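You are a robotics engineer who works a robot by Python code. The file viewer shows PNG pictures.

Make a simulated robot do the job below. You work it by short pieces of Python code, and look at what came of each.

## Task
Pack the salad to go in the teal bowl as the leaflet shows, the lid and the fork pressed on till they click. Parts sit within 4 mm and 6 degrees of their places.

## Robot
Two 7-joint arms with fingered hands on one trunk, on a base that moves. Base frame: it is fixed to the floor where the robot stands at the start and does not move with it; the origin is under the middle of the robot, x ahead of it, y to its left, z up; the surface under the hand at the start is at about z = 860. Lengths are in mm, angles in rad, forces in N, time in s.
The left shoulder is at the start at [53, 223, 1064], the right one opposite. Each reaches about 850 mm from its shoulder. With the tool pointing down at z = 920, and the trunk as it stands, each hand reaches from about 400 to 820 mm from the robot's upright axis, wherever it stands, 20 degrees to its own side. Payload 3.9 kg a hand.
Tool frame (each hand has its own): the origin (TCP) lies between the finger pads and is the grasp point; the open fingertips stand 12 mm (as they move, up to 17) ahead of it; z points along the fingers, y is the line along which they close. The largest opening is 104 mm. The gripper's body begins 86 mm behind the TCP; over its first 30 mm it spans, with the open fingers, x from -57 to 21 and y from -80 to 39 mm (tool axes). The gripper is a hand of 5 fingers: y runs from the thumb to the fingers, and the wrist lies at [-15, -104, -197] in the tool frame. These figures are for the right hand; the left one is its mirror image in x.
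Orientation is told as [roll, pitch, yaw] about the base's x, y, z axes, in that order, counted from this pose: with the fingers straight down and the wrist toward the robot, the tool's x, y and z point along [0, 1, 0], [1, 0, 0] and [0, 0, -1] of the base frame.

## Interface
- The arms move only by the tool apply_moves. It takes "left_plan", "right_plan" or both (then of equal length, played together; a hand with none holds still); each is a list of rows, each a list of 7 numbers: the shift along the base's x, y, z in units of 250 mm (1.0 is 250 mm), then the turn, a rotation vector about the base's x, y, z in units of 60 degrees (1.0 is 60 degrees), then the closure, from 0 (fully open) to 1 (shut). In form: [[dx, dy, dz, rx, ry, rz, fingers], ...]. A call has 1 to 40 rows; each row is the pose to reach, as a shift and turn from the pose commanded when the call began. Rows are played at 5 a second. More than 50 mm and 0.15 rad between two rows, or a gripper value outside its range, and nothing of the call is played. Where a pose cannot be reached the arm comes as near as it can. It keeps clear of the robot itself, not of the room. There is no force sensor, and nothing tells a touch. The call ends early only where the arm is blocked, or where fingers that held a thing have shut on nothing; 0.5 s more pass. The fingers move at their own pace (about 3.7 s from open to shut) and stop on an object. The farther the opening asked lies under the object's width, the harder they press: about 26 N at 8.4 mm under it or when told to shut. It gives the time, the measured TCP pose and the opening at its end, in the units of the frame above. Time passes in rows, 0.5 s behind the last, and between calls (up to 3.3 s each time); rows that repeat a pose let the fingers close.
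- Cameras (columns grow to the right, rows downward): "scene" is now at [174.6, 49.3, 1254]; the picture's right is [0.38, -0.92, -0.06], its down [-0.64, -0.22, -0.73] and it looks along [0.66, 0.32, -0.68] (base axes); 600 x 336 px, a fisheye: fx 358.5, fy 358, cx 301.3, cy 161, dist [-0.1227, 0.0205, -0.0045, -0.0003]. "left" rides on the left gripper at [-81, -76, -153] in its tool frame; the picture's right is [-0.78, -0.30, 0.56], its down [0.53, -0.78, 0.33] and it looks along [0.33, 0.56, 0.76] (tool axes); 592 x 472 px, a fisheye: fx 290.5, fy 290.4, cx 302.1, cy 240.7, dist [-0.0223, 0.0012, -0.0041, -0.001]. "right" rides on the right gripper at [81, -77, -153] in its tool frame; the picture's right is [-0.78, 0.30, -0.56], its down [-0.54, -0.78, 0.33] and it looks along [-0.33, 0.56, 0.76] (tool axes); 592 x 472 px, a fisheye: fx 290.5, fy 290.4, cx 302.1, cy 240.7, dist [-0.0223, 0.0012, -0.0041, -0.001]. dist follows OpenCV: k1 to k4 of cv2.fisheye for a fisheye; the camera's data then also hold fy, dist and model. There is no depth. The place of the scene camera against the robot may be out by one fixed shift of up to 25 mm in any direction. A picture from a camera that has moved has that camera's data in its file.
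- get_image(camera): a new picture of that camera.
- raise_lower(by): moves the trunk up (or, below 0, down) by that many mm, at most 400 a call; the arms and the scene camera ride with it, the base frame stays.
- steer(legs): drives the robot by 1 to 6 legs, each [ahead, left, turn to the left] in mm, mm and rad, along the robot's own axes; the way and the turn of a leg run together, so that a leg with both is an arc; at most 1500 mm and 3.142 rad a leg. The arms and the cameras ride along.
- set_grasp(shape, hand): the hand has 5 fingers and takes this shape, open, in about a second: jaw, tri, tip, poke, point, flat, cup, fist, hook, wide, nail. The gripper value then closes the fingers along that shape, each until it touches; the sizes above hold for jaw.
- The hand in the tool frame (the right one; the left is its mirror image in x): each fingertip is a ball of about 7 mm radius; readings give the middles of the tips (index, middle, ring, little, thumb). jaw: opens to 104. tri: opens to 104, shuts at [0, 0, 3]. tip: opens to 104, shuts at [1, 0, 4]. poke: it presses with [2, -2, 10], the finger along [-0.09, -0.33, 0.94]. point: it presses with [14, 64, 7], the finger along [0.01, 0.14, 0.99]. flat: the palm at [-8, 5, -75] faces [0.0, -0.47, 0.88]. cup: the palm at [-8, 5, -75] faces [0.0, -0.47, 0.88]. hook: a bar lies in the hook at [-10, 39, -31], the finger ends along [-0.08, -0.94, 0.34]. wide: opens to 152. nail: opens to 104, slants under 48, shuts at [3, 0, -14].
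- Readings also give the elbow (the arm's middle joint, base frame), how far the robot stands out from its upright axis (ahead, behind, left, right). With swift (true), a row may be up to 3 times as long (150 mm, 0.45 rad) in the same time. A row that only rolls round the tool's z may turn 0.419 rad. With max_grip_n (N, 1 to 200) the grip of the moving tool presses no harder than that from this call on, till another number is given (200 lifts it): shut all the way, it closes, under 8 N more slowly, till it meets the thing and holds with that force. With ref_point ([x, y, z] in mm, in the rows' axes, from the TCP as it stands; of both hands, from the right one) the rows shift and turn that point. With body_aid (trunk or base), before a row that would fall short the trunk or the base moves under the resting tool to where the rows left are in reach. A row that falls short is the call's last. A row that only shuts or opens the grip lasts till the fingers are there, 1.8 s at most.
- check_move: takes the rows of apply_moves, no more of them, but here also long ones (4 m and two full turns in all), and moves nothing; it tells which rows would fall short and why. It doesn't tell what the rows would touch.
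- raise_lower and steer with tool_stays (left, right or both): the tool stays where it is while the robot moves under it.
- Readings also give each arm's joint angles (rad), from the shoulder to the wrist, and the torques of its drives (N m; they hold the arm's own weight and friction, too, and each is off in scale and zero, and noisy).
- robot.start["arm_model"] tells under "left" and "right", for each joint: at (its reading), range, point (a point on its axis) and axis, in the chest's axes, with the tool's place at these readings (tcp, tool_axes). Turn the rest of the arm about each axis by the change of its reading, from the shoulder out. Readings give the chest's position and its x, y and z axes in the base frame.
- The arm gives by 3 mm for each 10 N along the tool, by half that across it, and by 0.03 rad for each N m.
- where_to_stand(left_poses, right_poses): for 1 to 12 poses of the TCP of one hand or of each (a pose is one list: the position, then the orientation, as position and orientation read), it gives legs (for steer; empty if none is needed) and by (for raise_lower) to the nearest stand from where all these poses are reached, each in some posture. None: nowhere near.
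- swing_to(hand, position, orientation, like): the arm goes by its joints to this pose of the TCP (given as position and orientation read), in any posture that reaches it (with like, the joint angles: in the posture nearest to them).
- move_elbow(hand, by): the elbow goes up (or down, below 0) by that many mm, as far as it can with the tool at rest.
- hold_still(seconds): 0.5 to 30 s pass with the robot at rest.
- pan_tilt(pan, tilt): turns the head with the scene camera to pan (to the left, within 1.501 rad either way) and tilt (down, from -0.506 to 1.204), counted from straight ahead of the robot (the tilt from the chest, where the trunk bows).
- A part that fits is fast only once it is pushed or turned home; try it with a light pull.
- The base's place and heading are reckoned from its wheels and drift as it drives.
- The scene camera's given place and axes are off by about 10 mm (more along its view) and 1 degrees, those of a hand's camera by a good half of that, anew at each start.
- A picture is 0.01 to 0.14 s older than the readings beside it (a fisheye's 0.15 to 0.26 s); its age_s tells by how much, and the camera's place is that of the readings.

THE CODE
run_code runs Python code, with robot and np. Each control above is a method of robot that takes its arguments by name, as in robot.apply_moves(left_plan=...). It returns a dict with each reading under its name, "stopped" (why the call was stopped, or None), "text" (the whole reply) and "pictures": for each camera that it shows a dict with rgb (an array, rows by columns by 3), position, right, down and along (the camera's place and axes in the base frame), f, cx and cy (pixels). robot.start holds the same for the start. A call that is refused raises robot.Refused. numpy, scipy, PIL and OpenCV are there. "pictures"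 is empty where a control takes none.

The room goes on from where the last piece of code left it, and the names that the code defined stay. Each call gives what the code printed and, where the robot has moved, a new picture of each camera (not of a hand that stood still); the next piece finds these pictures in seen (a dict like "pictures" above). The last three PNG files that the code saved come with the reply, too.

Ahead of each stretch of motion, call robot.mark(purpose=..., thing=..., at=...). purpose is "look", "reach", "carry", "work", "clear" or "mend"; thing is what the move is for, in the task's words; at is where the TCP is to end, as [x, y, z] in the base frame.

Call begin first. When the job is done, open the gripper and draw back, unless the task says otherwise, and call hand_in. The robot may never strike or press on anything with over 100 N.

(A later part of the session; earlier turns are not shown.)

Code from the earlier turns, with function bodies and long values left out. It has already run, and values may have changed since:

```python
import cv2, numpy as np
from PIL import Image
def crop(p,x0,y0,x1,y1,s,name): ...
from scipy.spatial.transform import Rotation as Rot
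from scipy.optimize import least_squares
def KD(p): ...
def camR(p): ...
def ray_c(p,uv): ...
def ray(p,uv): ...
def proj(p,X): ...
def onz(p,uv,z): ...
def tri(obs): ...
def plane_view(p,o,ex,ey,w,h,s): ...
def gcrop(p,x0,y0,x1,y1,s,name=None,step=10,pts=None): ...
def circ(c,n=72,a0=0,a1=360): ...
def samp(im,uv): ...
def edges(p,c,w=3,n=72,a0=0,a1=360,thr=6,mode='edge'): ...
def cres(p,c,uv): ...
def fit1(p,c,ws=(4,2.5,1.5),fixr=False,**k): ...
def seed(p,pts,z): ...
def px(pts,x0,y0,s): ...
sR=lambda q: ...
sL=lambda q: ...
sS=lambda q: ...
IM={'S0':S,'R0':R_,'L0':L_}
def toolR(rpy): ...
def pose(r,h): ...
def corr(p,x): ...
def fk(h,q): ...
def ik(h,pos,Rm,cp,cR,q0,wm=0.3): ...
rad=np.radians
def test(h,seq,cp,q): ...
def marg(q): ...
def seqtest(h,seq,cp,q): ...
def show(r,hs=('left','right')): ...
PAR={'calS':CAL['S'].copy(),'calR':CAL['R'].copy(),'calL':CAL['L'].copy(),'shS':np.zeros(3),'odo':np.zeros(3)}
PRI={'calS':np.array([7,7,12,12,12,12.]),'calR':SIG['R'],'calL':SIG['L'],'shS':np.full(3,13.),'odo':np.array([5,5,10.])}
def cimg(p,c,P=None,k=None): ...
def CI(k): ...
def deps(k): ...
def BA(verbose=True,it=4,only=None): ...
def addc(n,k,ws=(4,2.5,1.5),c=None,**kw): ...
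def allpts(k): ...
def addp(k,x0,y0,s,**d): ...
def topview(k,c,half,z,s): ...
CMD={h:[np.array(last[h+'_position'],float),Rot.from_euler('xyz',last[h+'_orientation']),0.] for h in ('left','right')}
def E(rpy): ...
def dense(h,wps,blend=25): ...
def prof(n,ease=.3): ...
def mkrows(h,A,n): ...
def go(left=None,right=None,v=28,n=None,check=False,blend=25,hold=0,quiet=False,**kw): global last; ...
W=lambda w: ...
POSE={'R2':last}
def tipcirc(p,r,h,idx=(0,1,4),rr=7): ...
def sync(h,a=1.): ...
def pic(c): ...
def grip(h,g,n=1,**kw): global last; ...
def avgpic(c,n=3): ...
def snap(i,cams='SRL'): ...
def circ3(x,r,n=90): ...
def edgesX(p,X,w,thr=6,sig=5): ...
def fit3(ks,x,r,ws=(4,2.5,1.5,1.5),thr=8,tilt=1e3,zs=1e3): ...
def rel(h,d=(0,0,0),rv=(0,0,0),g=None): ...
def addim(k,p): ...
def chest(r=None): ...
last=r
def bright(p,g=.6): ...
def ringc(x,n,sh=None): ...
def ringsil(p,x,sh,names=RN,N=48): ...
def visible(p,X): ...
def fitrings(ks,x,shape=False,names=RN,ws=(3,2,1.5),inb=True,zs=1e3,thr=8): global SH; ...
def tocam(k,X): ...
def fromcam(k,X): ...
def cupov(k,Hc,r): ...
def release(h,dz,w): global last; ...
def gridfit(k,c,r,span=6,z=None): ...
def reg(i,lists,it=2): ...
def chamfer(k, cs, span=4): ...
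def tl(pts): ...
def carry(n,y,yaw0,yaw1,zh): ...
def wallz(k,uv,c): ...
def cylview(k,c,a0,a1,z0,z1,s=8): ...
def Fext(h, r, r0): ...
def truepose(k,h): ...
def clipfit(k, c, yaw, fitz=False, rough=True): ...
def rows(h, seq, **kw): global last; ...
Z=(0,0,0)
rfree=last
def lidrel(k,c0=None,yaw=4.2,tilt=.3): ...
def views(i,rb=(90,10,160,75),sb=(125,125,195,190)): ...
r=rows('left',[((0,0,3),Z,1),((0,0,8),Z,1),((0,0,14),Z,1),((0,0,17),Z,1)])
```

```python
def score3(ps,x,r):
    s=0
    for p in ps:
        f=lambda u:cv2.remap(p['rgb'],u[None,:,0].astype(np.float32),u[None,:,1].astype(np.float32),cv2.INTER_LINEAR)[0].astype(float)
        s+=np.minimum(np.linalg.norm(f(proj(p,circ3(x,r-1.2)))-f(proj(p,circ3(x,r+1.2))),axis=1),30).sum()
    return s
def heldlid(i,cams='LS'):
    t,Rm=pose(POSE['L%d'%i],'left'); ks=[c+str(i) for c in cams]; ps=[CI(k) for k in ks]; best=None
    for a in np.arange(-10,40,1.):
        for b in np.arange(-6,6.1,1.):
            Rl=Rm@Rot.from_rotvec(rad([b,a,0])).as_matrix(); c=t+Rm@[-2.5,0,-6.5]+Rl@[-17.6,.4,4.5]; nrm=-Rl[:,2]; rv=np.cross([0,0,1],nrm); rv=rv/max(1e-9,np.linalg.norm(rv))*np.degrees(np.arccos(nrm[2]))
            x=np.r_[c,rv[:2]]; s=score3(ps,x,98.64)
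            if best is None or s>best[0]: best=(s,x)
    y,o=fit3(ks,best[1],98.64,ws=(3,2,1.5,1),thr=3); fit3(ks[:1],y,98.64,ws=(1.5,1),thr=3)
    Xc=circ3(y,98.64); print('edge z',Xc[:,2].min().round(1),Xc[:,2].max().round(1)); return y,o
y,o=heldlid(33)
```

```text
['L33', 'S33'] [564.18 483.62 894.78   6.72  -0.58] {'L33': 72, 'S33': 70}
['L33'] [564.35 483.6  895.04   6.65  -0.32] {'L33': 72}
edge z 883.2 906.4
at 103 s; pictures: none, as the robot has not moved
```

```python
r=rows('left',[(Z,Z,1),(Z,Z,1),(Z,Z,1),((0,0,4),Z,1),((0,0,10),Z,1)],max_grip_n=22); print(Fext('left',r,rfree))
snap(34); views(34); y,o=heldlid(34)
```

```text
t 104.0 stopped None base [35.5, 190.5, 0.006] chest [54.7, 191.3, 1068.3]
left [561.5, 504.6, 906.4] [0.  0.2 4.2] w 15.7 nail 
  q [1.627, 1.178, -1.312, 1.981, 1.112, -1.319, 0.888] el [232.1, 710.1, 1051.9] 
  tq [12.29, 1.41, 7.61, -0.07, -0.62, 0.61, -0.01] 
  tips [[-2.8, 14.7, -13.5], [8.8, -2.9, -59.2], [25.2, -4.3, -66.0], [36.7, -5.4, -70.6], [-3.4, -18.7, -14.4]]
  meas-cmd [-1.  -1.2  0.4]
[-0.12  0.15 -1.16]
['L34', 'S34'] [564.12 484.92 904.73   8.22  -1.38] {'L34': 74, 'S34': 72}
['L34'] [564.03 485.23 904.88   7.85  -1.37] {'L34': 74}
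edge z 890.4 919.0
at 104 s; pictures: scene, left, a.png, b.png
```

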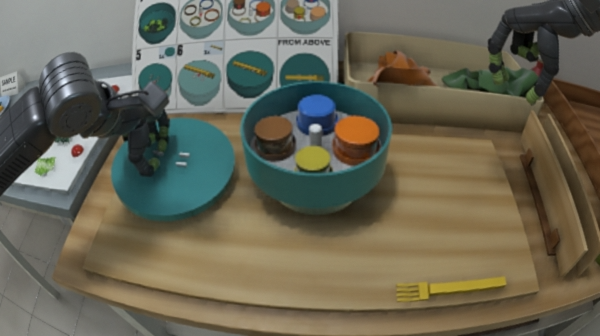

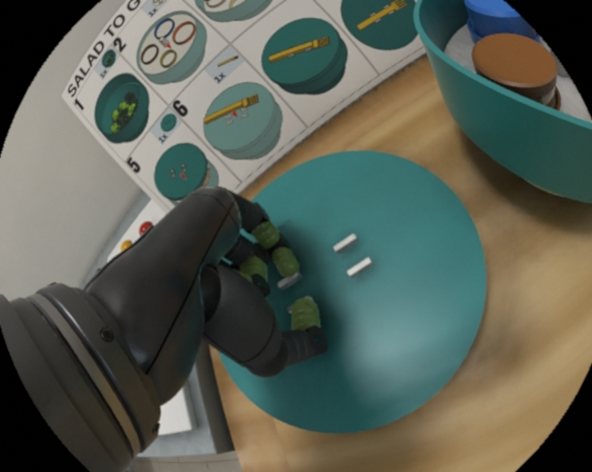

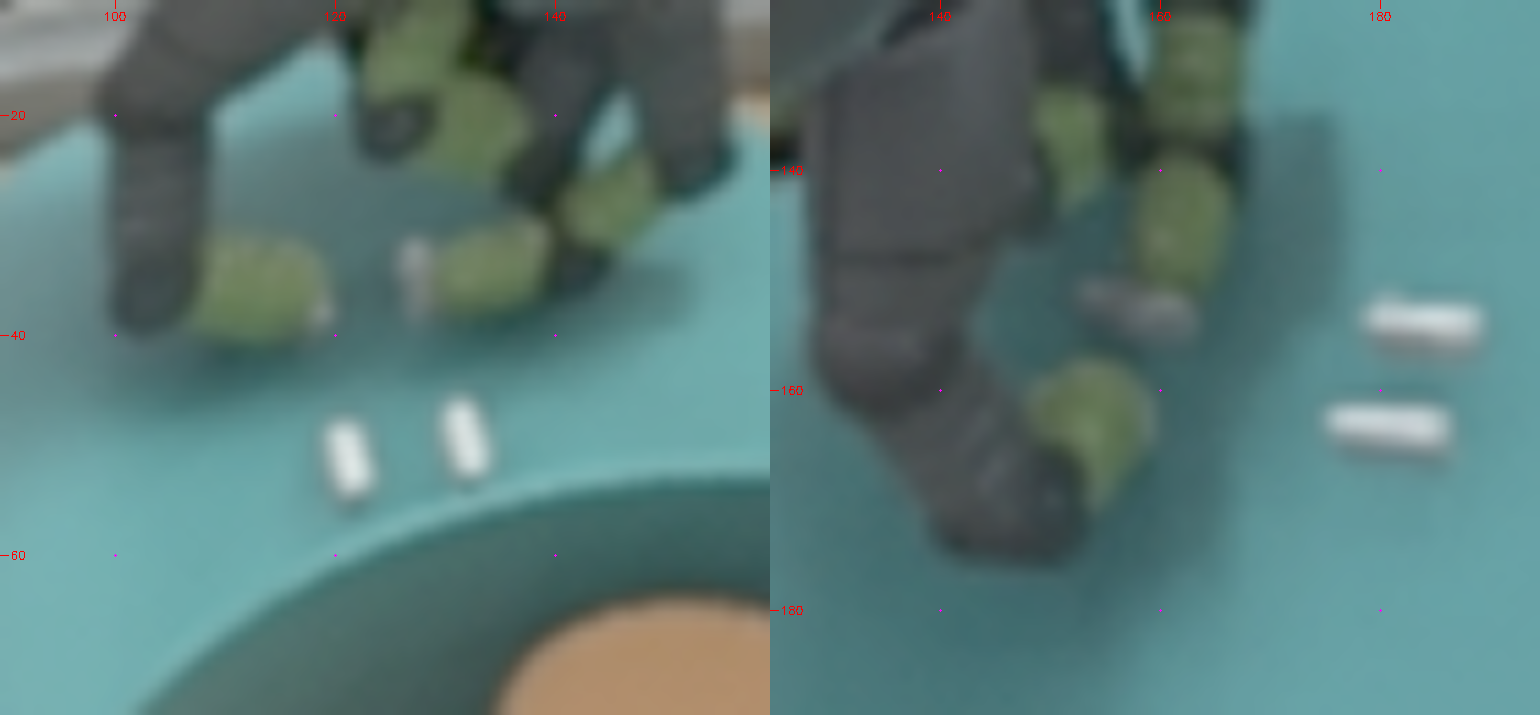

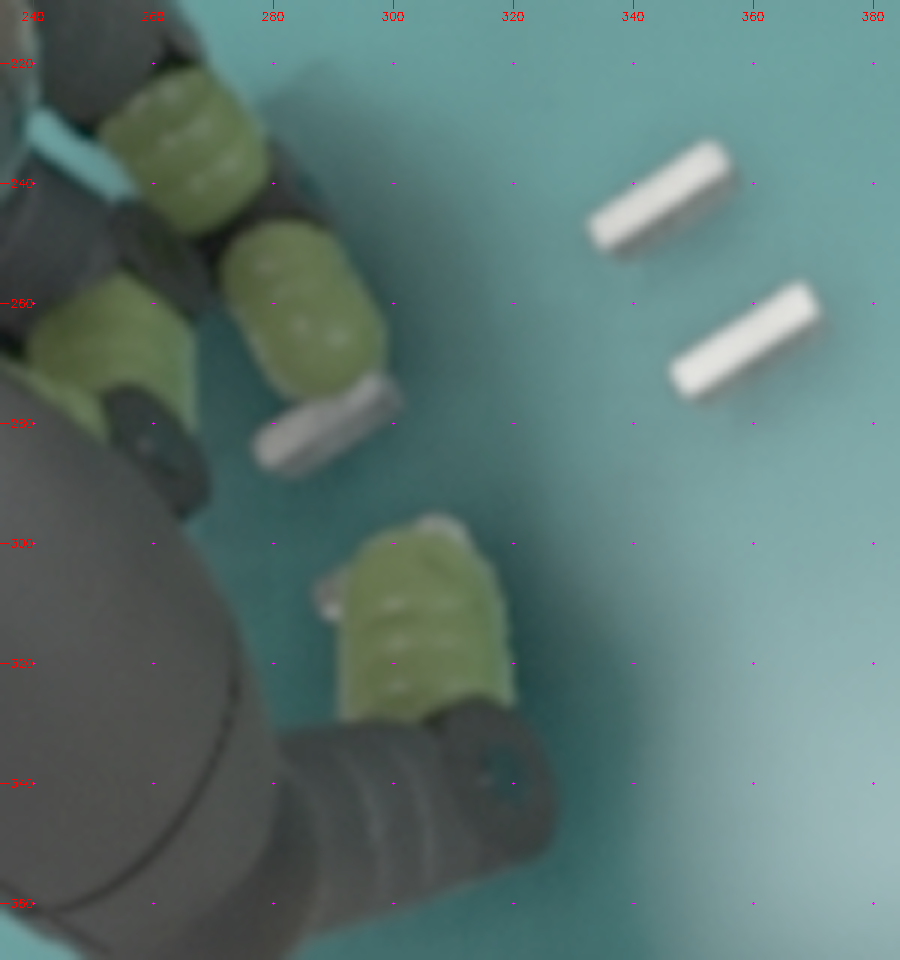

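```python
def lidyaw(k,y,yaw,side=1):
    p=CI(k); Rt=Rot.from_rotvec([y[3]/57.3,y[4]/57.3,0]); out=[]
    for rep in range(2):
        a=rad(yaw); u=Rt.apply([np.sin(a),-np.cos(a),0]); v=Rt.apply([np.cos(a),np.sin(a),0]); n=Rt.apply([0,0,1]); out=[]
        for s in (-9.3,9.3):
            X=np.array(y[:3])+side*21.9*u+s*v+6.6*n
            for _ in range(3):
                im=plane_view(p,X-13*u-6*v,u,v,26,12,4).astype(float); w=np.clip(im[...,0]-.5*(im[...,0].max()+np.median(im[...,0])),0,None)
                yy,xx=np.mgrid[:w.shape[0],:w.shape[1]]; X=X+((w*xx).sum()/w.sum()/4-13)*u+((w*yy).sum()/w.sum()/4-6)*v
            out.append(Rt.inv().apply(X-y[:3]))
        m=side*(out[0]+out[1])/2; d=out[1]-out[0]; ya=np.degrees(np.arctan2(m[0],-m[1])); yb=np.degrees(np.arctan2(d[1],d[0])); yaw=(ya+yb)/2
    print('yaw',round(ya,2),round(yb,2),'r',np.linalg.norm(m[:2]).round(2)); return yaw
yw=lidyaw('L34',y,7)
r=go(left=[rel('left',(0,3,30),(-8.2,1.4,4.7-yw))],n=5)
snap(35); y,o=heldlid(35); yw=lidyaw('L35',y,4.7); views(35,(90,0,160,65),(115,105,185,170))
```

```text
yaw 9.22 7.09 r 21.45
t 105.4 stopped None base [35.5, 190.5, 0.006] chest [54.6, 191.6, 1068.3]
left [562.6, 509.0, 935.5] [-8.2  1.8  0.6] w 15.7 nail 
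  q [1.644, 1.215, -1.241, 1.89, 1.328, -1.264, 0.742] el [220.9, 714.2, 1056.2] 
  tq [13.06, 0.15, 7.9, -0.47, -0.34, 0.66, 0.08] 
  tips [[-2.8, 14.7, -13.5], [8.8, -2.9, -59.2], [25.2, -4.3, -66.0], [36.7, -5.4, -70.6], [-3.1, -18.3, -14.1]]
  meas-cmd left [ 0.1  0.2 -0.5] [-0.06  0.03  0.02]
['L35', 'S35'] [563.72 488.38 938.93   1.57  -0.45] {'L35': 57, 'S35': 50}
['L35'] [563.71 489.5  939.16   0.14  -0.08] {'L35': 69}
edge z 936.1 941.7
yaw 5.4 0.83 r 20.69
at 105 s; pictures: scene, left, a.png, b.png
```

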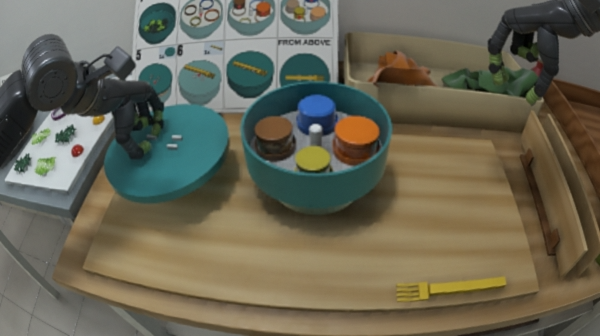

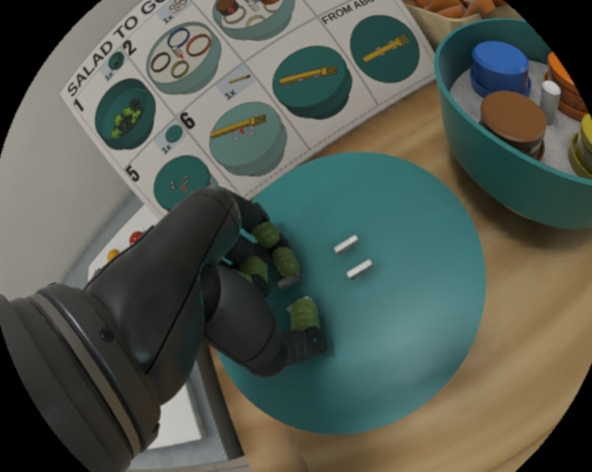

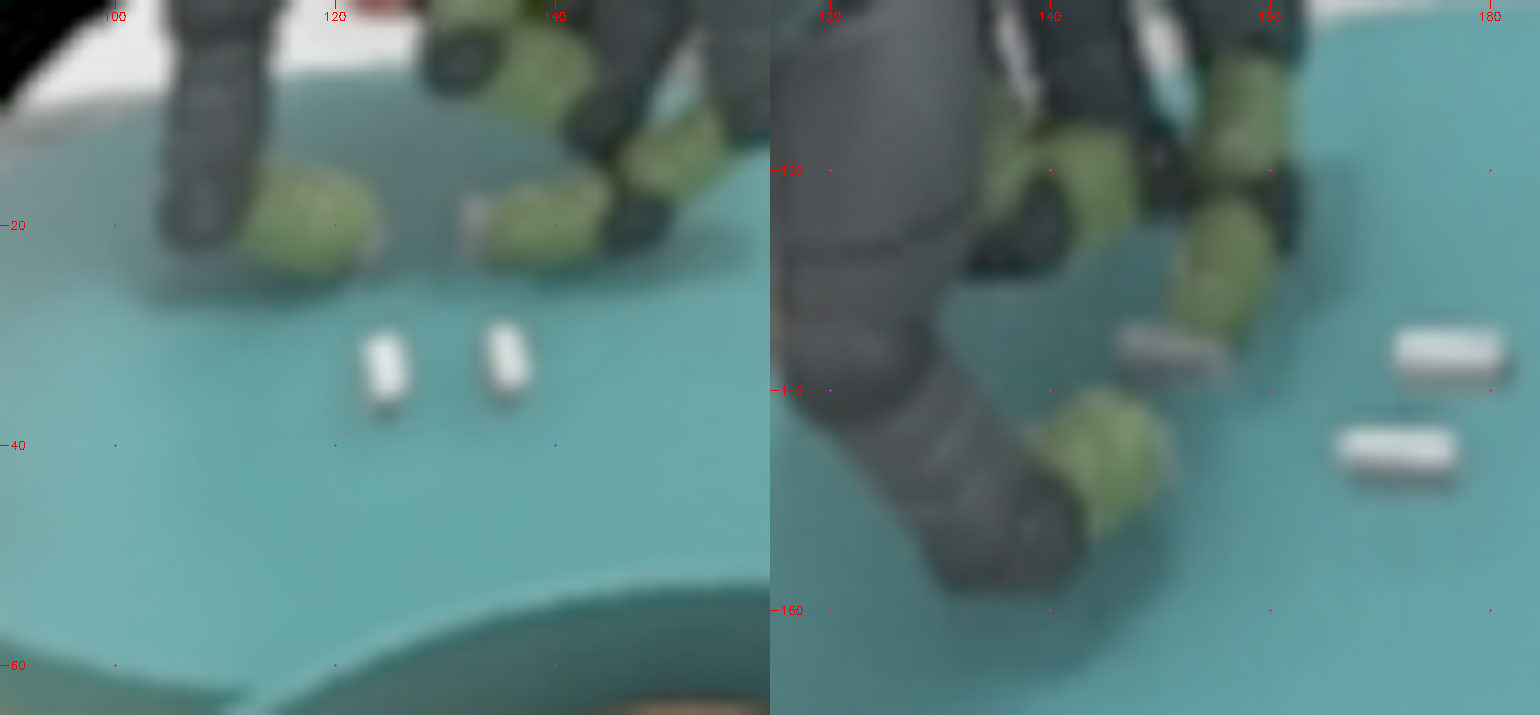

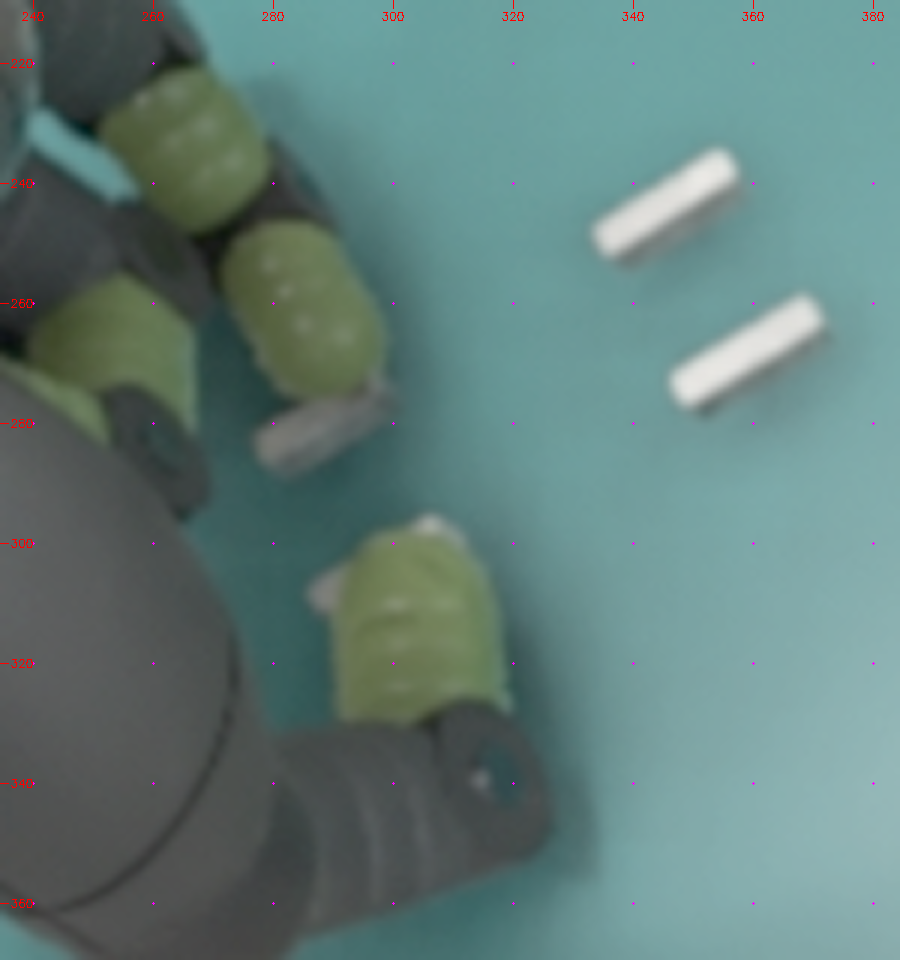

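```python
p0=CMD['left'][0].copy(); d=np.array([589.6,271.3,999])-[563.7,489,939]
R1=Rot.from_rotvec(rad([-1,.3,.5]))*CMD['left'][1]
wp=[(p0+[2,-3,66],R1),(p0+[d[0]*.5,d[1]*.5,78],None),(p0+[d[0],d[1],72],None),(p0+d,None)]
r=go(left=wp,v=19,blend=24)
snap(36); y,o=heldlid(36,'LSR')
```

```text
t 109.0 stopped None base [35.5, 190.5, 0.006] chest [53.7, 190.1, 1069.4]
left [587.5, 290.1, 995.5] [-9.2  2.4  1.1] w 15.6 nail 
  q [1.813, 0.63, -1.274, 1.791, 1.213, -1.524, 1.196] el [364.5, 592.2, 1095.1] 
  tq [17.35, -0.69, 7.41, -1.01, -0.68, 0.55, -0.03] 
  tips [[-2.8, 14.7, -13.5], [8.8, -2.9, -59.2], [25.2, -4.3, -66.0], [36.7, -5.4, -70.6], [-0.8, -18.2, -14.5]]
  meas-cmd left [-0.9 -1.  -0.5] [-0.04  0.34  0.07]
['L36', 'S36', 'R36'] [587.25 270.64 997.52   0.94   1.4 ] {'L36': 73, 'S36': 47, 'R36': 57}
['L36'] [587.36 270.59 997.67   0.95   1.31] {'L36': 73}
edge z 994.6 1000.4
at 109 s; pictures: scene, left
```

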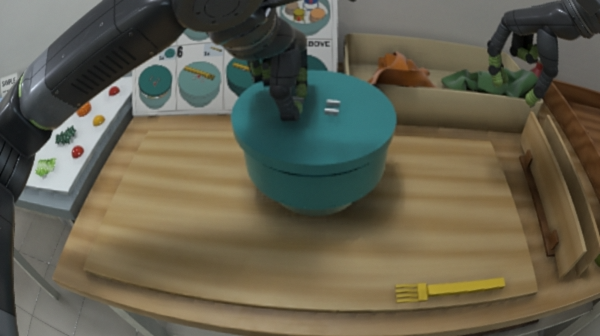

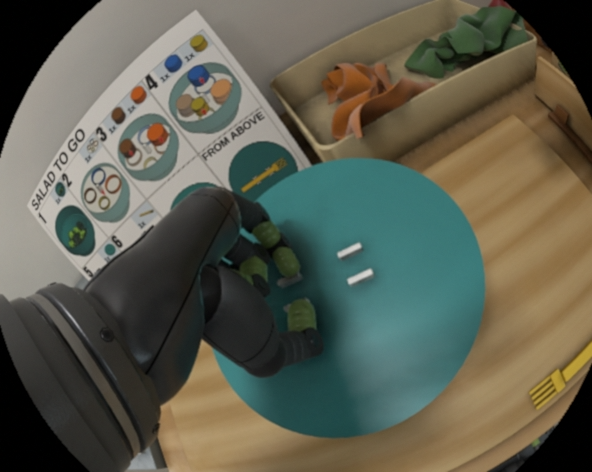

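```python
TRc,e=tri([(CI('R0'),np.array([272.3,16])),(CI('L0'),np.array([261,24.8])),(CI('R1'),np.array([347.5,82]))])
BLc,e=tri([(CI('S1'),np.array([135,114.5])),(CI('L1'),np.array([283,190])),(CI('R1'),np.array([95,103.5]))])
A,e=tri([(CI('R0'),np.array([182,96.5])),(CI('L1'),px([(309,160)],310,30,4)[0]),(CI('R1'),px([(995,120)],0,130,4)[0])])
n=np.cross(TRc-BLc,A-BLc); n/=np.linalg.norm(n); ex=np.cross(n,[0,0,1]); ex/=np.linalg.norm(ex); ex*=-np.sign(ex[1]); ey=np.cross(n,ex); ey*=-np.sign(ey[2]); LO=TRc-ex*440-ey*10
UX=np.array([1.,0,0]);UY=np.array([0,1.,0])
PATCH=[(LO+ex*a+ey*b,ex,ey,40) for a in (85,135,185,235,285,335,385) for b in (60,115,170,235)]+[(PAR['p_ftip']+[1,-14,0],UX,UY,24),(PAR['p_fend'].copy(),UX,UY,20),(PAR['p_bFR'].copy(),UX,UY,25),(PAR['p_bBR'].copy(),UX,UY,25),(PAR['p_bFL'].copy(),UX,UY,25)]
def register(k,refs,patches=None,thr=.85):
    PAR['n'+k]=np.zeros(6); obs=[]
    for rf in refs:
        p,q=CI(k),CI(rf)
        for X,u,v,h in (patches or PATCH):
            ok=True
            for im in (p,q):
                c=proj(im,[X+s*h*u+t*h*v for s in (-1,1) for t in (-1,1)]); H,Wd=im['rgb'].shape[:2]
                if (c<0).any() or (c[:,0]>Wd-1).any() or (c[:,1]>H-1).any() or np.hypot(c[:,0]-im['cx'],c[:,1]-im['cy']).max()>(305 if H>400 else 400): ok=False
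            if not ok: continue
            g=lambda im:cv2.GaussianBlur(cv2.cvtColor(plane_view(im,X-h*u-h*v,u,v,2*h,2*h,1),cv2.COLOR_RGB2GRAY).astype(np.float32),(0,0),1.2)
            try: cc,M=cv2.findTransformECC(g(q),g(p),np.eye(2,3,dtype=np.float32),cv2.MOTION_TRANSLATION,(3,60,1e-5),None,1)
            except cv2.error: continue
            if cc>thr and np.abs(M[:,2]).max()<9: obs.append((X,proj(p,X+M[0,2]*u+M[1,2]*v)[0]))
    Xs=np.array([a for a,b in obs]); U=np.array([b for a,b in obs])
    def f(x):
        P=dict(PAR); P['n'+k]=x; r=(proj(cimg(IM[k],k[0],P,k),Xs)-U).ravel()/.35; return np.r_[np.sign(r)*np.sqrt(4*np.log1p(r**2/4)),x/PRI['n'+k]]
    s=least_squares(f,np.zeros(6)); PAR['n'+k]=s.x; print('reg',k,len(obs),s.x.round(1),'rms px %.2f'%(np.sqrt((s.fun[:-6]**2).mean())*.35))
register('S36',['S26','S12']); register('R36',['R8','R26']); register('L36',['L12','L26'])
register('L35',['L12','L26']); register('S35',['S26','S12']); register('R35',['R8','R26'])
print(PAR['c_rimI2'],PAR['c_rimO2'])
for ks in (['L35'],['S35'],['R35'],['L35','S35','R35'],['L26','S26','R26']):
    b,ob=fit3(ks,[*PAR['c_rimI2'][:3],0,0],90.5,ws=(1.5,1),thr=3,tilt=.05,zs=.05)
for ks in (['L36'],['S36'],['R36'],['L36','S36','R36']): y2,o=fit3(ks,y,98.64,ws=(2,1.5,1),thr=3)
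yw=lidyaw('L36',y2,3); lidyaw('R36',y2,3)
def lidov(k,y,b):
    p=CI(k); yb=y.copy(); yb[2]-=13; return np.vstack([proj(p,circ3(y,98.64,60)),proj(p,circ3(yb,98.64,60)),proj(p,circ([*b[:3],94.1],60))])
gcrop(bright(CI('S36')),220,60,410,225,7,'a.png',50,lidov('S36',y2,b)); gcrop(bright(CI('R36')),70,20,280,205,6,'b.png',50,lidov('R36',y2,b))
gcrop(bright(CI('L36')),235,210,385,370,6,'c.png',20)
```

```text
reg S36 13 [-0.1 -0.3 -0.3 -0.2  0.3  0.3] rms px 0.13
reg R36 33 [-0.1 -1.1  0.5  0.7 -1.1  0.4] rms px 0.23
reg L36 23 [-0.8  1.  -1.2 -0.4  0.  -2. ] rms px 0.33
reg L35 18 [ 1.7 -0.8  2.2 -2.6  2.3  4.7] rms px 0.48
reg S35 22 [-0.  -0.2 -0.1 -0.3  0.4  0.3] rms px 0.10
reg R35 38 [-0.1  0.5  0.7 -0.5 -1.9  0.5] rms px 0.20
[589.16 270.31 974.78  90.32] [589.14 270.3  974.76  93.95]
['L35'] [589.37 271.35 974.78  -0.     0.4 ] {'L35': 44}
['S35'] [590.1  271.34 974.78   0.     0.01] {'S35': 58}
['R35'] [589.89 270.57 974.78  -0.49  -0.01] {'R35': 75}
['L35', 'S35', 'R35'] [590.13 270.93 974.18  -0.15   0.25] {'L35': 44, 'S35': 68, 'R35': 73}
['L26', 'S26', 'R26'] [590.05 270.46 974.78  -0.3    0.  ] {'L26': 20, 'S26': 58, 'R26': 77}
['L36'] [586.08 271.47 998.51   0.86   1.31] {'L36': 73}
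['S36'] [585.33 271.64 999.05   1.07   1.74] {'S36': 72}
['R36'] [586.56 271.84 997.88   1.02   1.52] {'R36': 75}
['L36', 'S36', 'R36'] [586.21 271.45 998.46   0.91   1.51] {'L36': 74, 'S36': 72, 'R36': 73}
yaw -1.51 -2.34 r 22.13
yaw -2.03 -2.81 r 22.23
at 109 s; pictures: a.png, b.png, c.png
```

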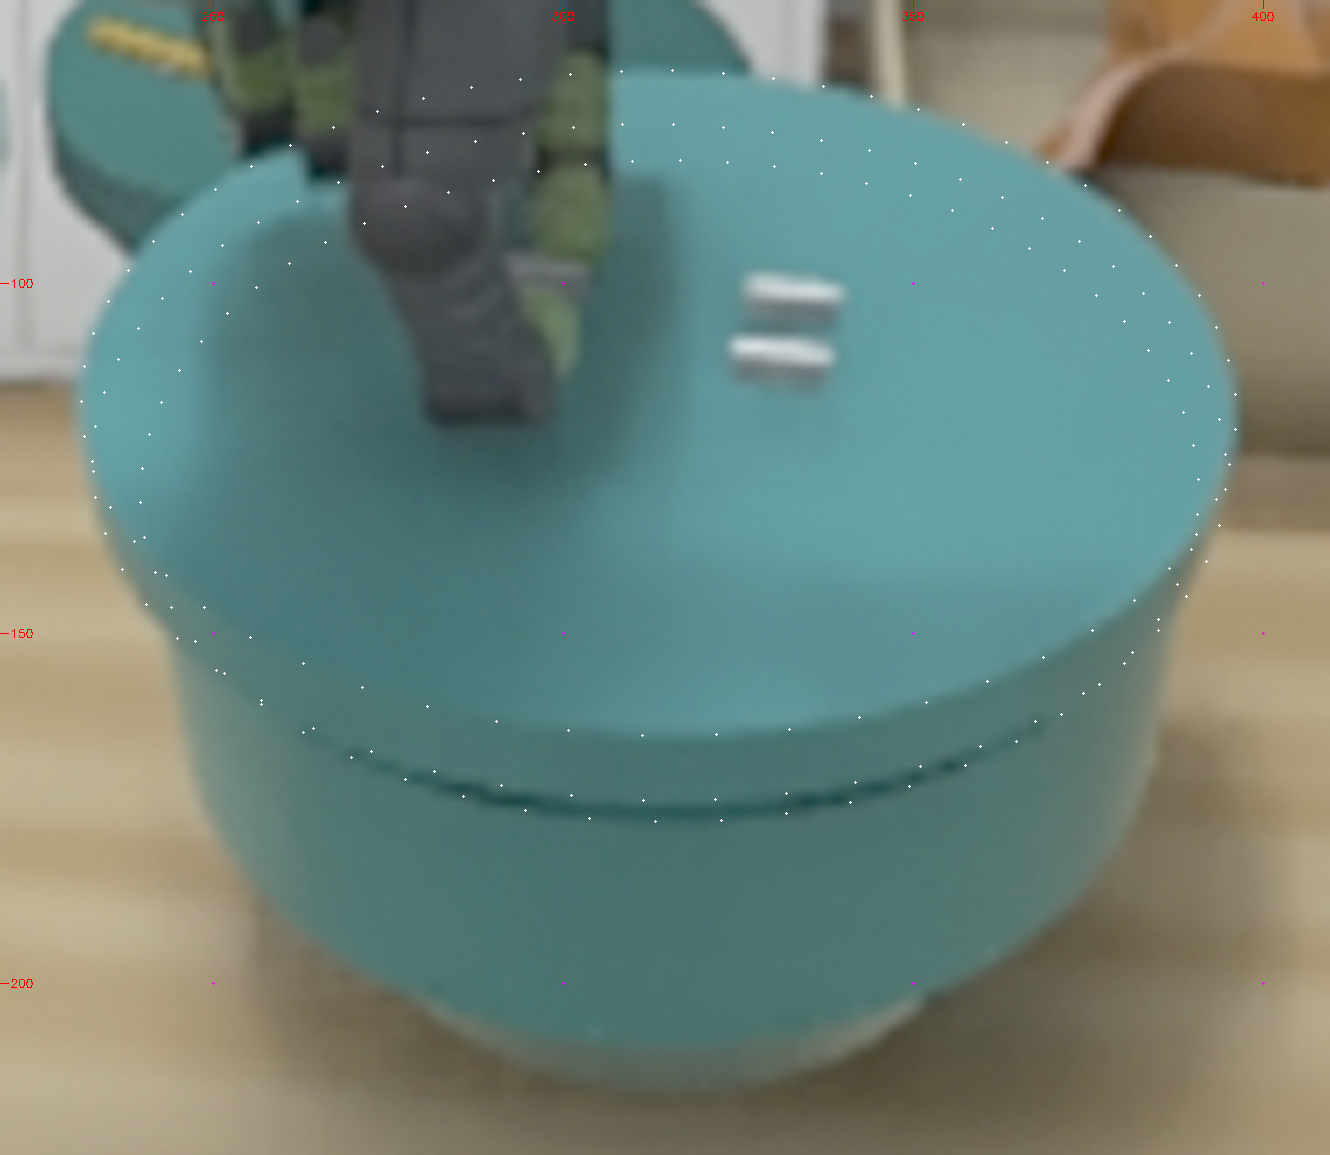

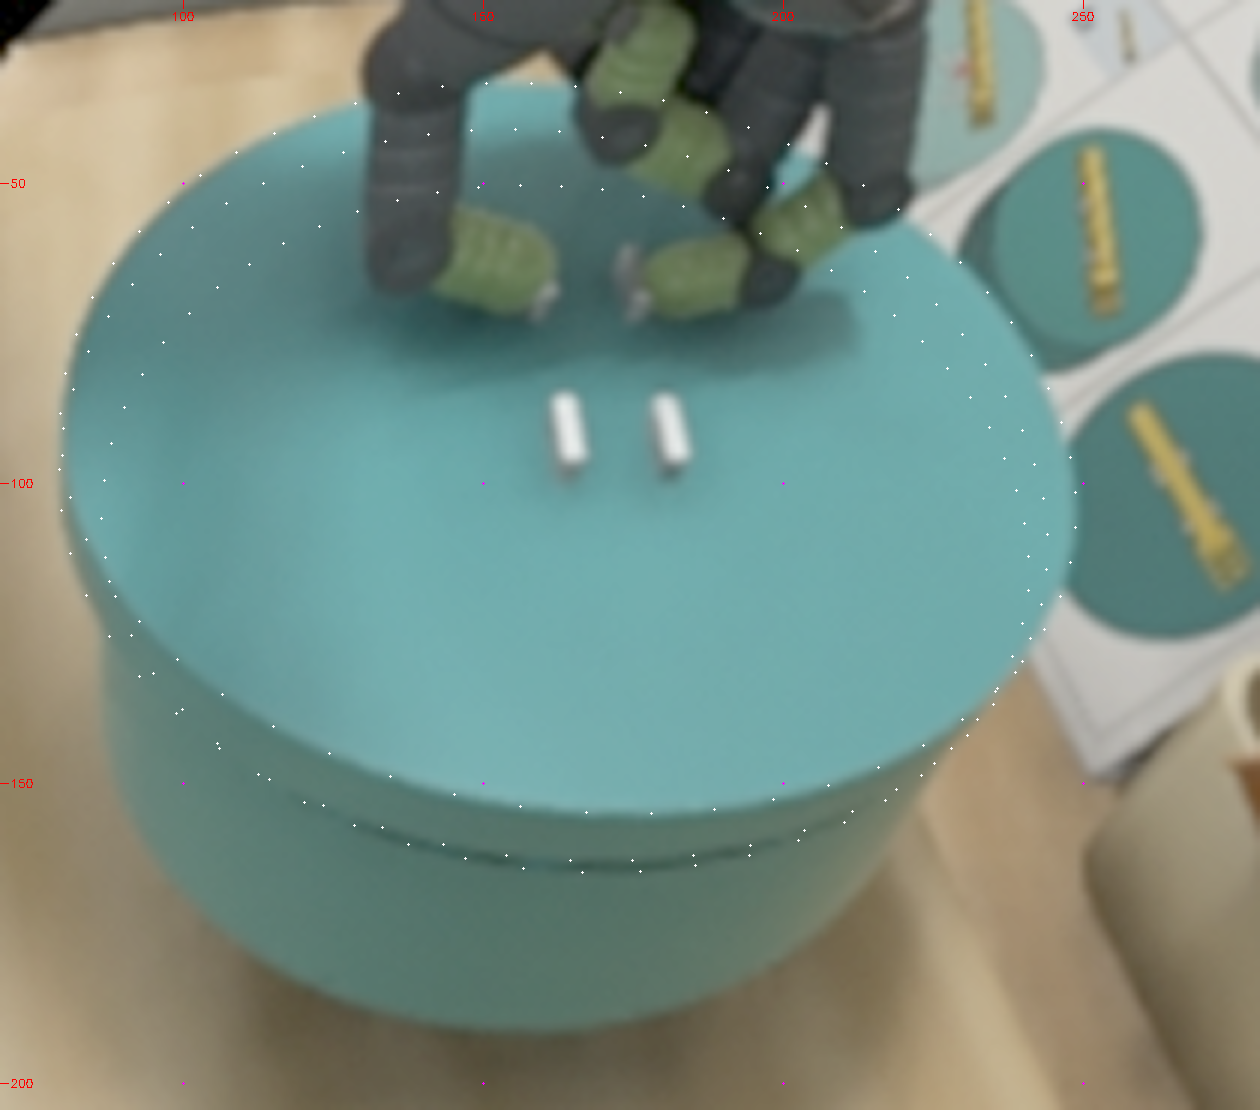

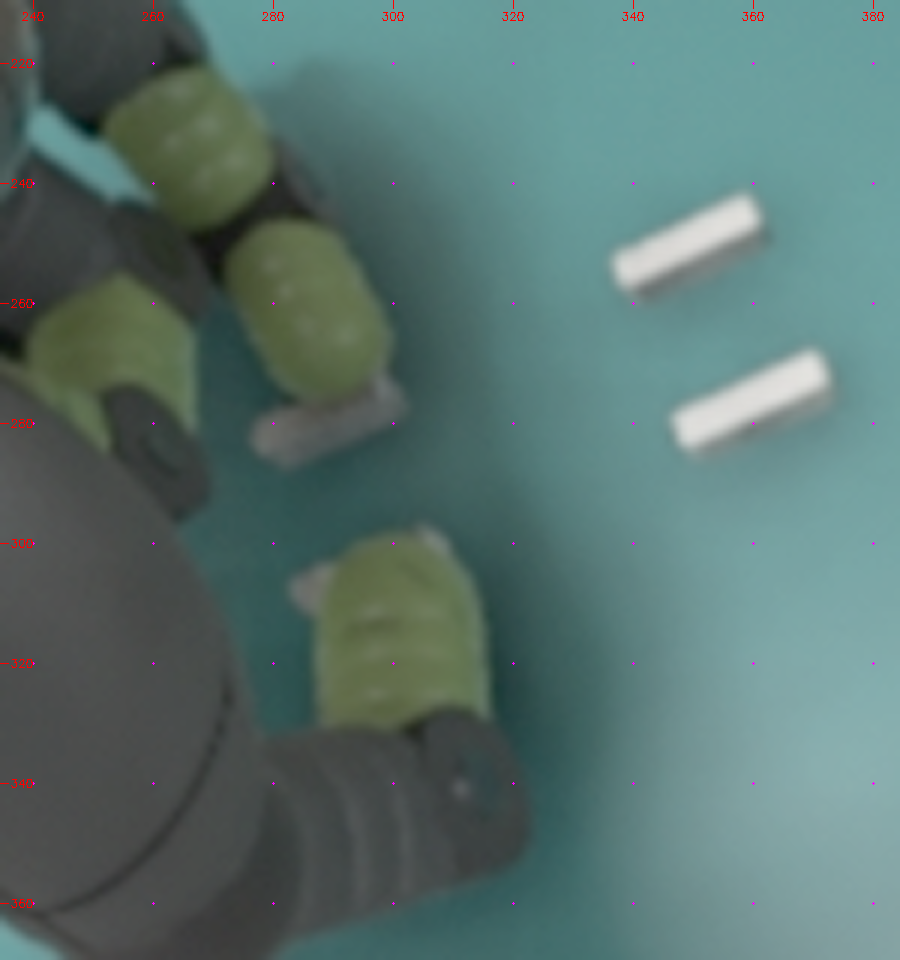

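```python
RIM=np.array([589.7,271.0,974.7])
def about(h,c,d,rv,g=None):
    t=np.array(last[h+'_position']); Rr=Rot.from_rotvec(rad(rv)); return rel(h,np.array(d)+Rr.apply(t-c)-(t-c),rv,g)
y=y2.copy()
r=go(left=[about('left',y[:3],RIM+[0,0,15.3]-y[:3],(-y[3],-y[4],7.3))],n=4)
def lidnow(i,y0,yaw=4.7,side=1):
    snap(i); register('S%d'%i,['S26','S12']); register('R%d'%i,['R8','R26']); register('L%d'%i,['L12','L26'])
    ks=[c+str(i) for c in 'LSR']; y,o=fit3(ks,y0,98.64,ws=(4,3,2,1.5,1),thr=3)
    for k in ks: fit3([k],y,98.64,ws=(1.5,1),thr=3)
    yw=lidyaw(ks[0],y,yaw,side); lidyaw(ks[2],y,yaw,side)
    Image.fromarray(np.hstack([gcrop(bright(CI(ks[1])),220,60,410,225,4,None,50),gcrop(bright(CI(ks[2])),70,30,280,195,4,None,50)])).save('a.png')
    return y,yw
y,yw=lidnow(37,[*(RIM+[0,0,15.3]),0,0]); rfree=last
```

```text
t 110.8 stopped None base [35.5, 190.5, 0.006] chest [53.6, 190.1, 1069.4]
left [590.3, 290.3, 987.2] [-9.8  0.7  8.5] w 15.6 nail 
  q [1.803, 0.618, -1.297, 1.829, 1.131, -1.564, 1.356] el [364.0, 591.6, 1094.2] 
  tq [16.54, 0.27, 7.33, -0.66, -0.76, 0.45, 0.0] 
  tips [[-2.8, 14.7, -13.5], [8.8, -2.9, -59.2], [25.2, -4.3, -66.0], [36.7, -5.4, -70.6], [-0.8, -18.2, -14.5]]
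  meas-cmd left [ 0.7 -0.3 -0. ] [0.35 0.11 0.12]
reg S37 10 [-0.3 -0.2 -0.  -0.3  0.8  0.6] rms px 0.22
reg R37 31 [ 0.  -1.   0.7  1.3 -1.3  0.7] rms px 0.21
reg L37 27 [ 0.1  1.4 -1.2 -2.2  0.9 -2.9] rms px 0.35
['L37', 'S37', 'R37'] [590.2  270.74 989.16   0.34   0.1 ] {'L37': 71, 'S37': 55, 'R37': 67}
['L37'] [589.99 270.56 989.08   0.6   -0.25] {'L37': 71}
['S37'] [590.11 271.38 988.94   0.68   0.29] {'S37': 72}
['R37'] [591.04 271.72 987.97   0.77   0.  ] {'R37': 70}
yaw 5.54 4.53 r 22.44
yaw 5.77 7.42 r 21.84
at 111 s; pictures: scene, left, a.png
```

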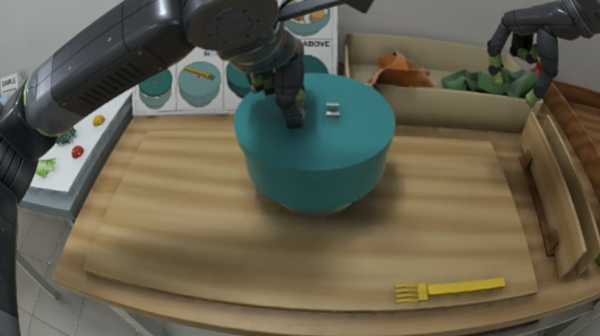

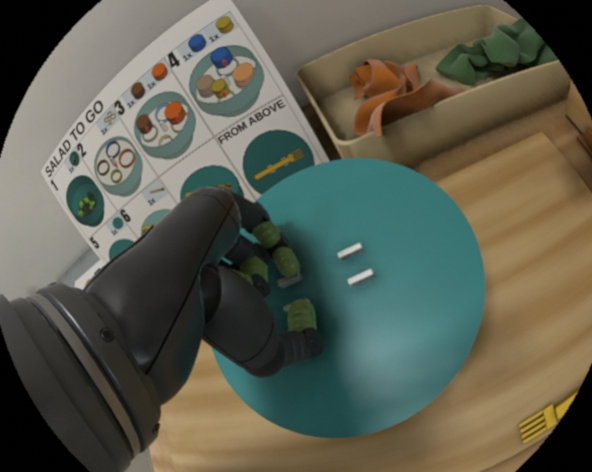

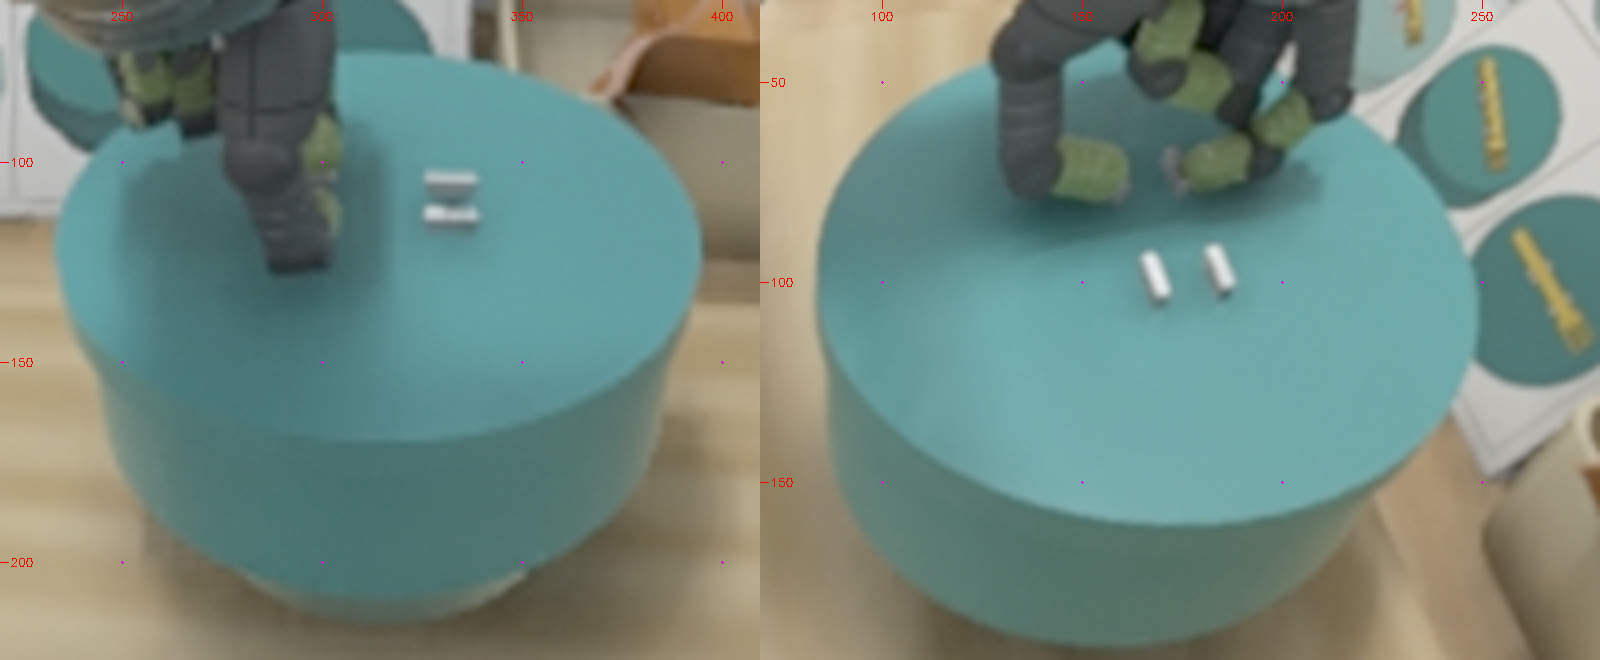

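```python
r=go(left=[rel('left',(-.3,0,-2),(-.5,0,0)),rel('left',(-.3,0,-12),(-.5,0,0))],n=5,blend=1); print(Fext('left',r,rfree))
y,yw=lidnow(38,[*(RIM+[0,0,5]),0,0])
```

```text
t 112.0 stopped None base [35.5, 190.5, 0.006] chest [53.8, 190.3, 1068.7]
left [588.2, 290.1, 977.0] [-10.5   0.7   8.4] w 15.4 nail 
  q [1.778, 0.63, -1.299, 1.845, 1.115, -1.545, 1.365] el [361.1, 590.7, 1084.3] 
  tq [13.28, 0.95, 4.87, -1.09, -0.85, 0.15, 0.04] 
  tips [[-2.8, 14.7, -13.5], [8.8, -2.9, -59.2], [25.2, -4.3, -66.0], [36.7, -5.4, -70.6], [-1.6, -18.2, -13.9]]
  meas-cmd left [-1.1 -0.5  1.8] [0.16 0.07 0.01]
[-3.4  -0.07  6.56]
reg S38 10 [-0.3 -0.6  0.  -0.2  0.6  0.7] rms px 0.25
reg R38 34 [-1.1 -1.  -0.1  0.8 -2.5 -0.6] rms px 0.22
reg L38 28 [ 0.4  0.4 -0.7 -1.7  1.1 -2.8] rms px 0.39
['L38', 'S38', 'R38'] [589.81 270.31 980.46  -0.31   0.16] {'L38': 60, 'S38': 67, 'R38': 68}
['L38'] [589.15 270.   980.17  -0.03  -0.43] {'L38': 74}
['S38'] [589.57 270.62 980.88  -0.06   0.08] {'S38': 68}
['R38'] [590.4  270.75 979.95  -0.07   0.07] {'R38': 71}
yaw 5.9 7.76 r 22.01
yaw 8.41 8.04 r 22.07
at 112 s; pictures: scene, left, a.png
```

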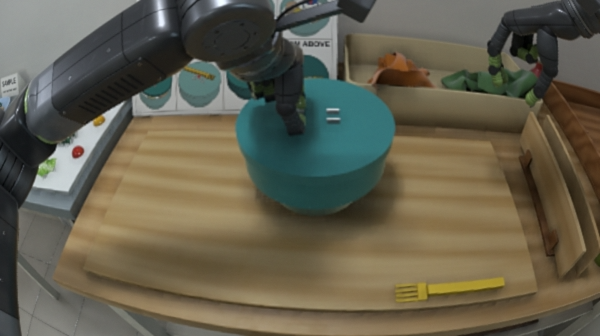

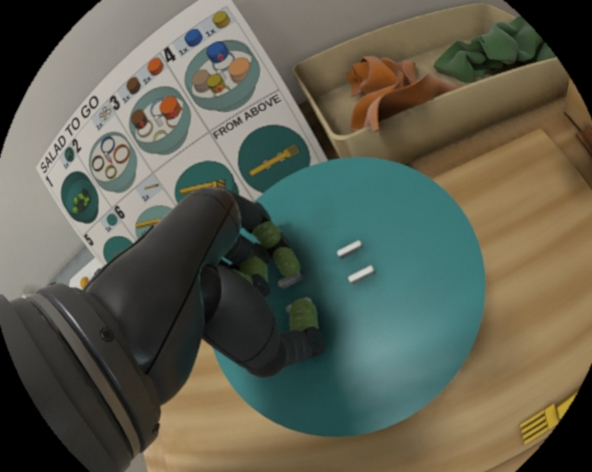

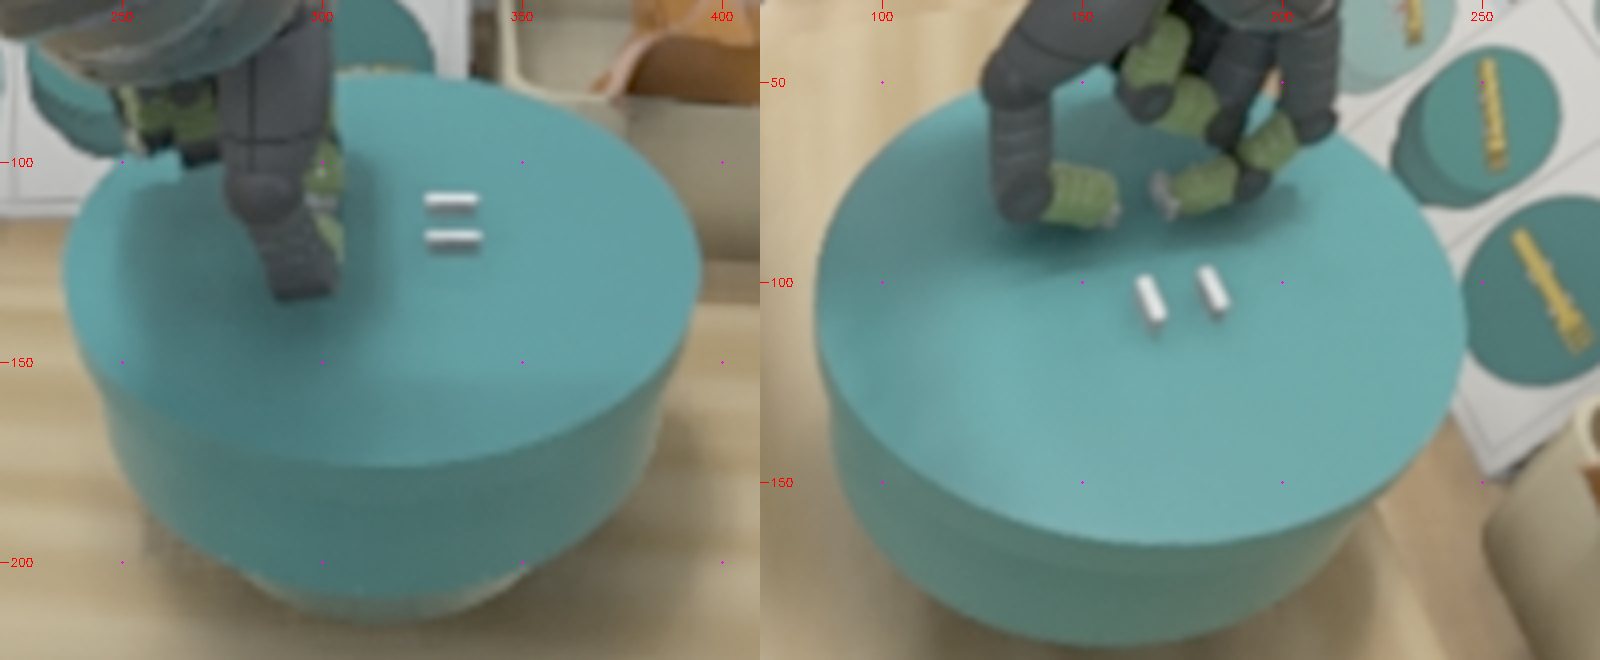

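```python
robot.mark(purpose='work',thing='the lid',at=[590,290,974])
w1=about('left',y[:3],(0,0,0),(0,0,-2.2)); w2=(w1[0]+[0,0,-9],w1[1],None)
r=go(left=[w1,w2],n=6,blend=1); print(Fext('left',r,rfree))
y,yw=lidnow(39,[*(RIM+[0,0,4]),0,0])
```

```text
t 113.5 stopped None base [35.5, 190.5, 0.006] chest [50.7, 191.2, 1069.7]
left [589.2, 289.6, 977.2] [-10.8   0.5   6.3] w 17.2 nail 
  q [1.765, 0.637, -1.292, 1.84, 1.117, -1.513, 1.323] el [364.2, 596.6, 1082.0] 
  tq [7.47, -0.12, 0.31, -0.89, 0.14, -0.18, -0.1] 
  tips [[-2.8, 14.7, -13.5], [8.8, -2.9, -59.2], [25.2, -4.3, -66.0], [36.7, -5.4, -70.6], [-3.2, -18.4, -15.3]]
  meas-cmd left [-0.9 -1.1 11. ] [-0.09 -0.25  0.15]
[-4.77  2.52 18.62]
reg S39 10 [ 0.1 -0.4  0.1  0.1  0.5  0.8] rms px 0.19
reg R39 35 [ 0.2  0.1  0.6 -0.7 -0.9  0.2] rms px 0.22
reg L39 28 [ 0.1  0.3 -2.1 -0.3 -0.3 -2.3] rms px 0.35
['L39', 'S39', 'R39'] [589.99 270.02 980.21  -0.43   0.01] {'L39': 71, 'S39': 69, 'R39': 72}
['L39'] [589.63 269.96 979.91  -0.25  -0.45] {'L39': 71}
['S39'] [590.18 270.01 980.32  -0.13  -0.03] {'S39': 68}
['R39'] [590.62 270.58 979.53  -0.25  -0.01] {'R39': 72}
yaw 6.57 6.58 r 21.81
yaw 8.22 6.45 r 22.26
at 114 s; pictures: scene, a.png
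```

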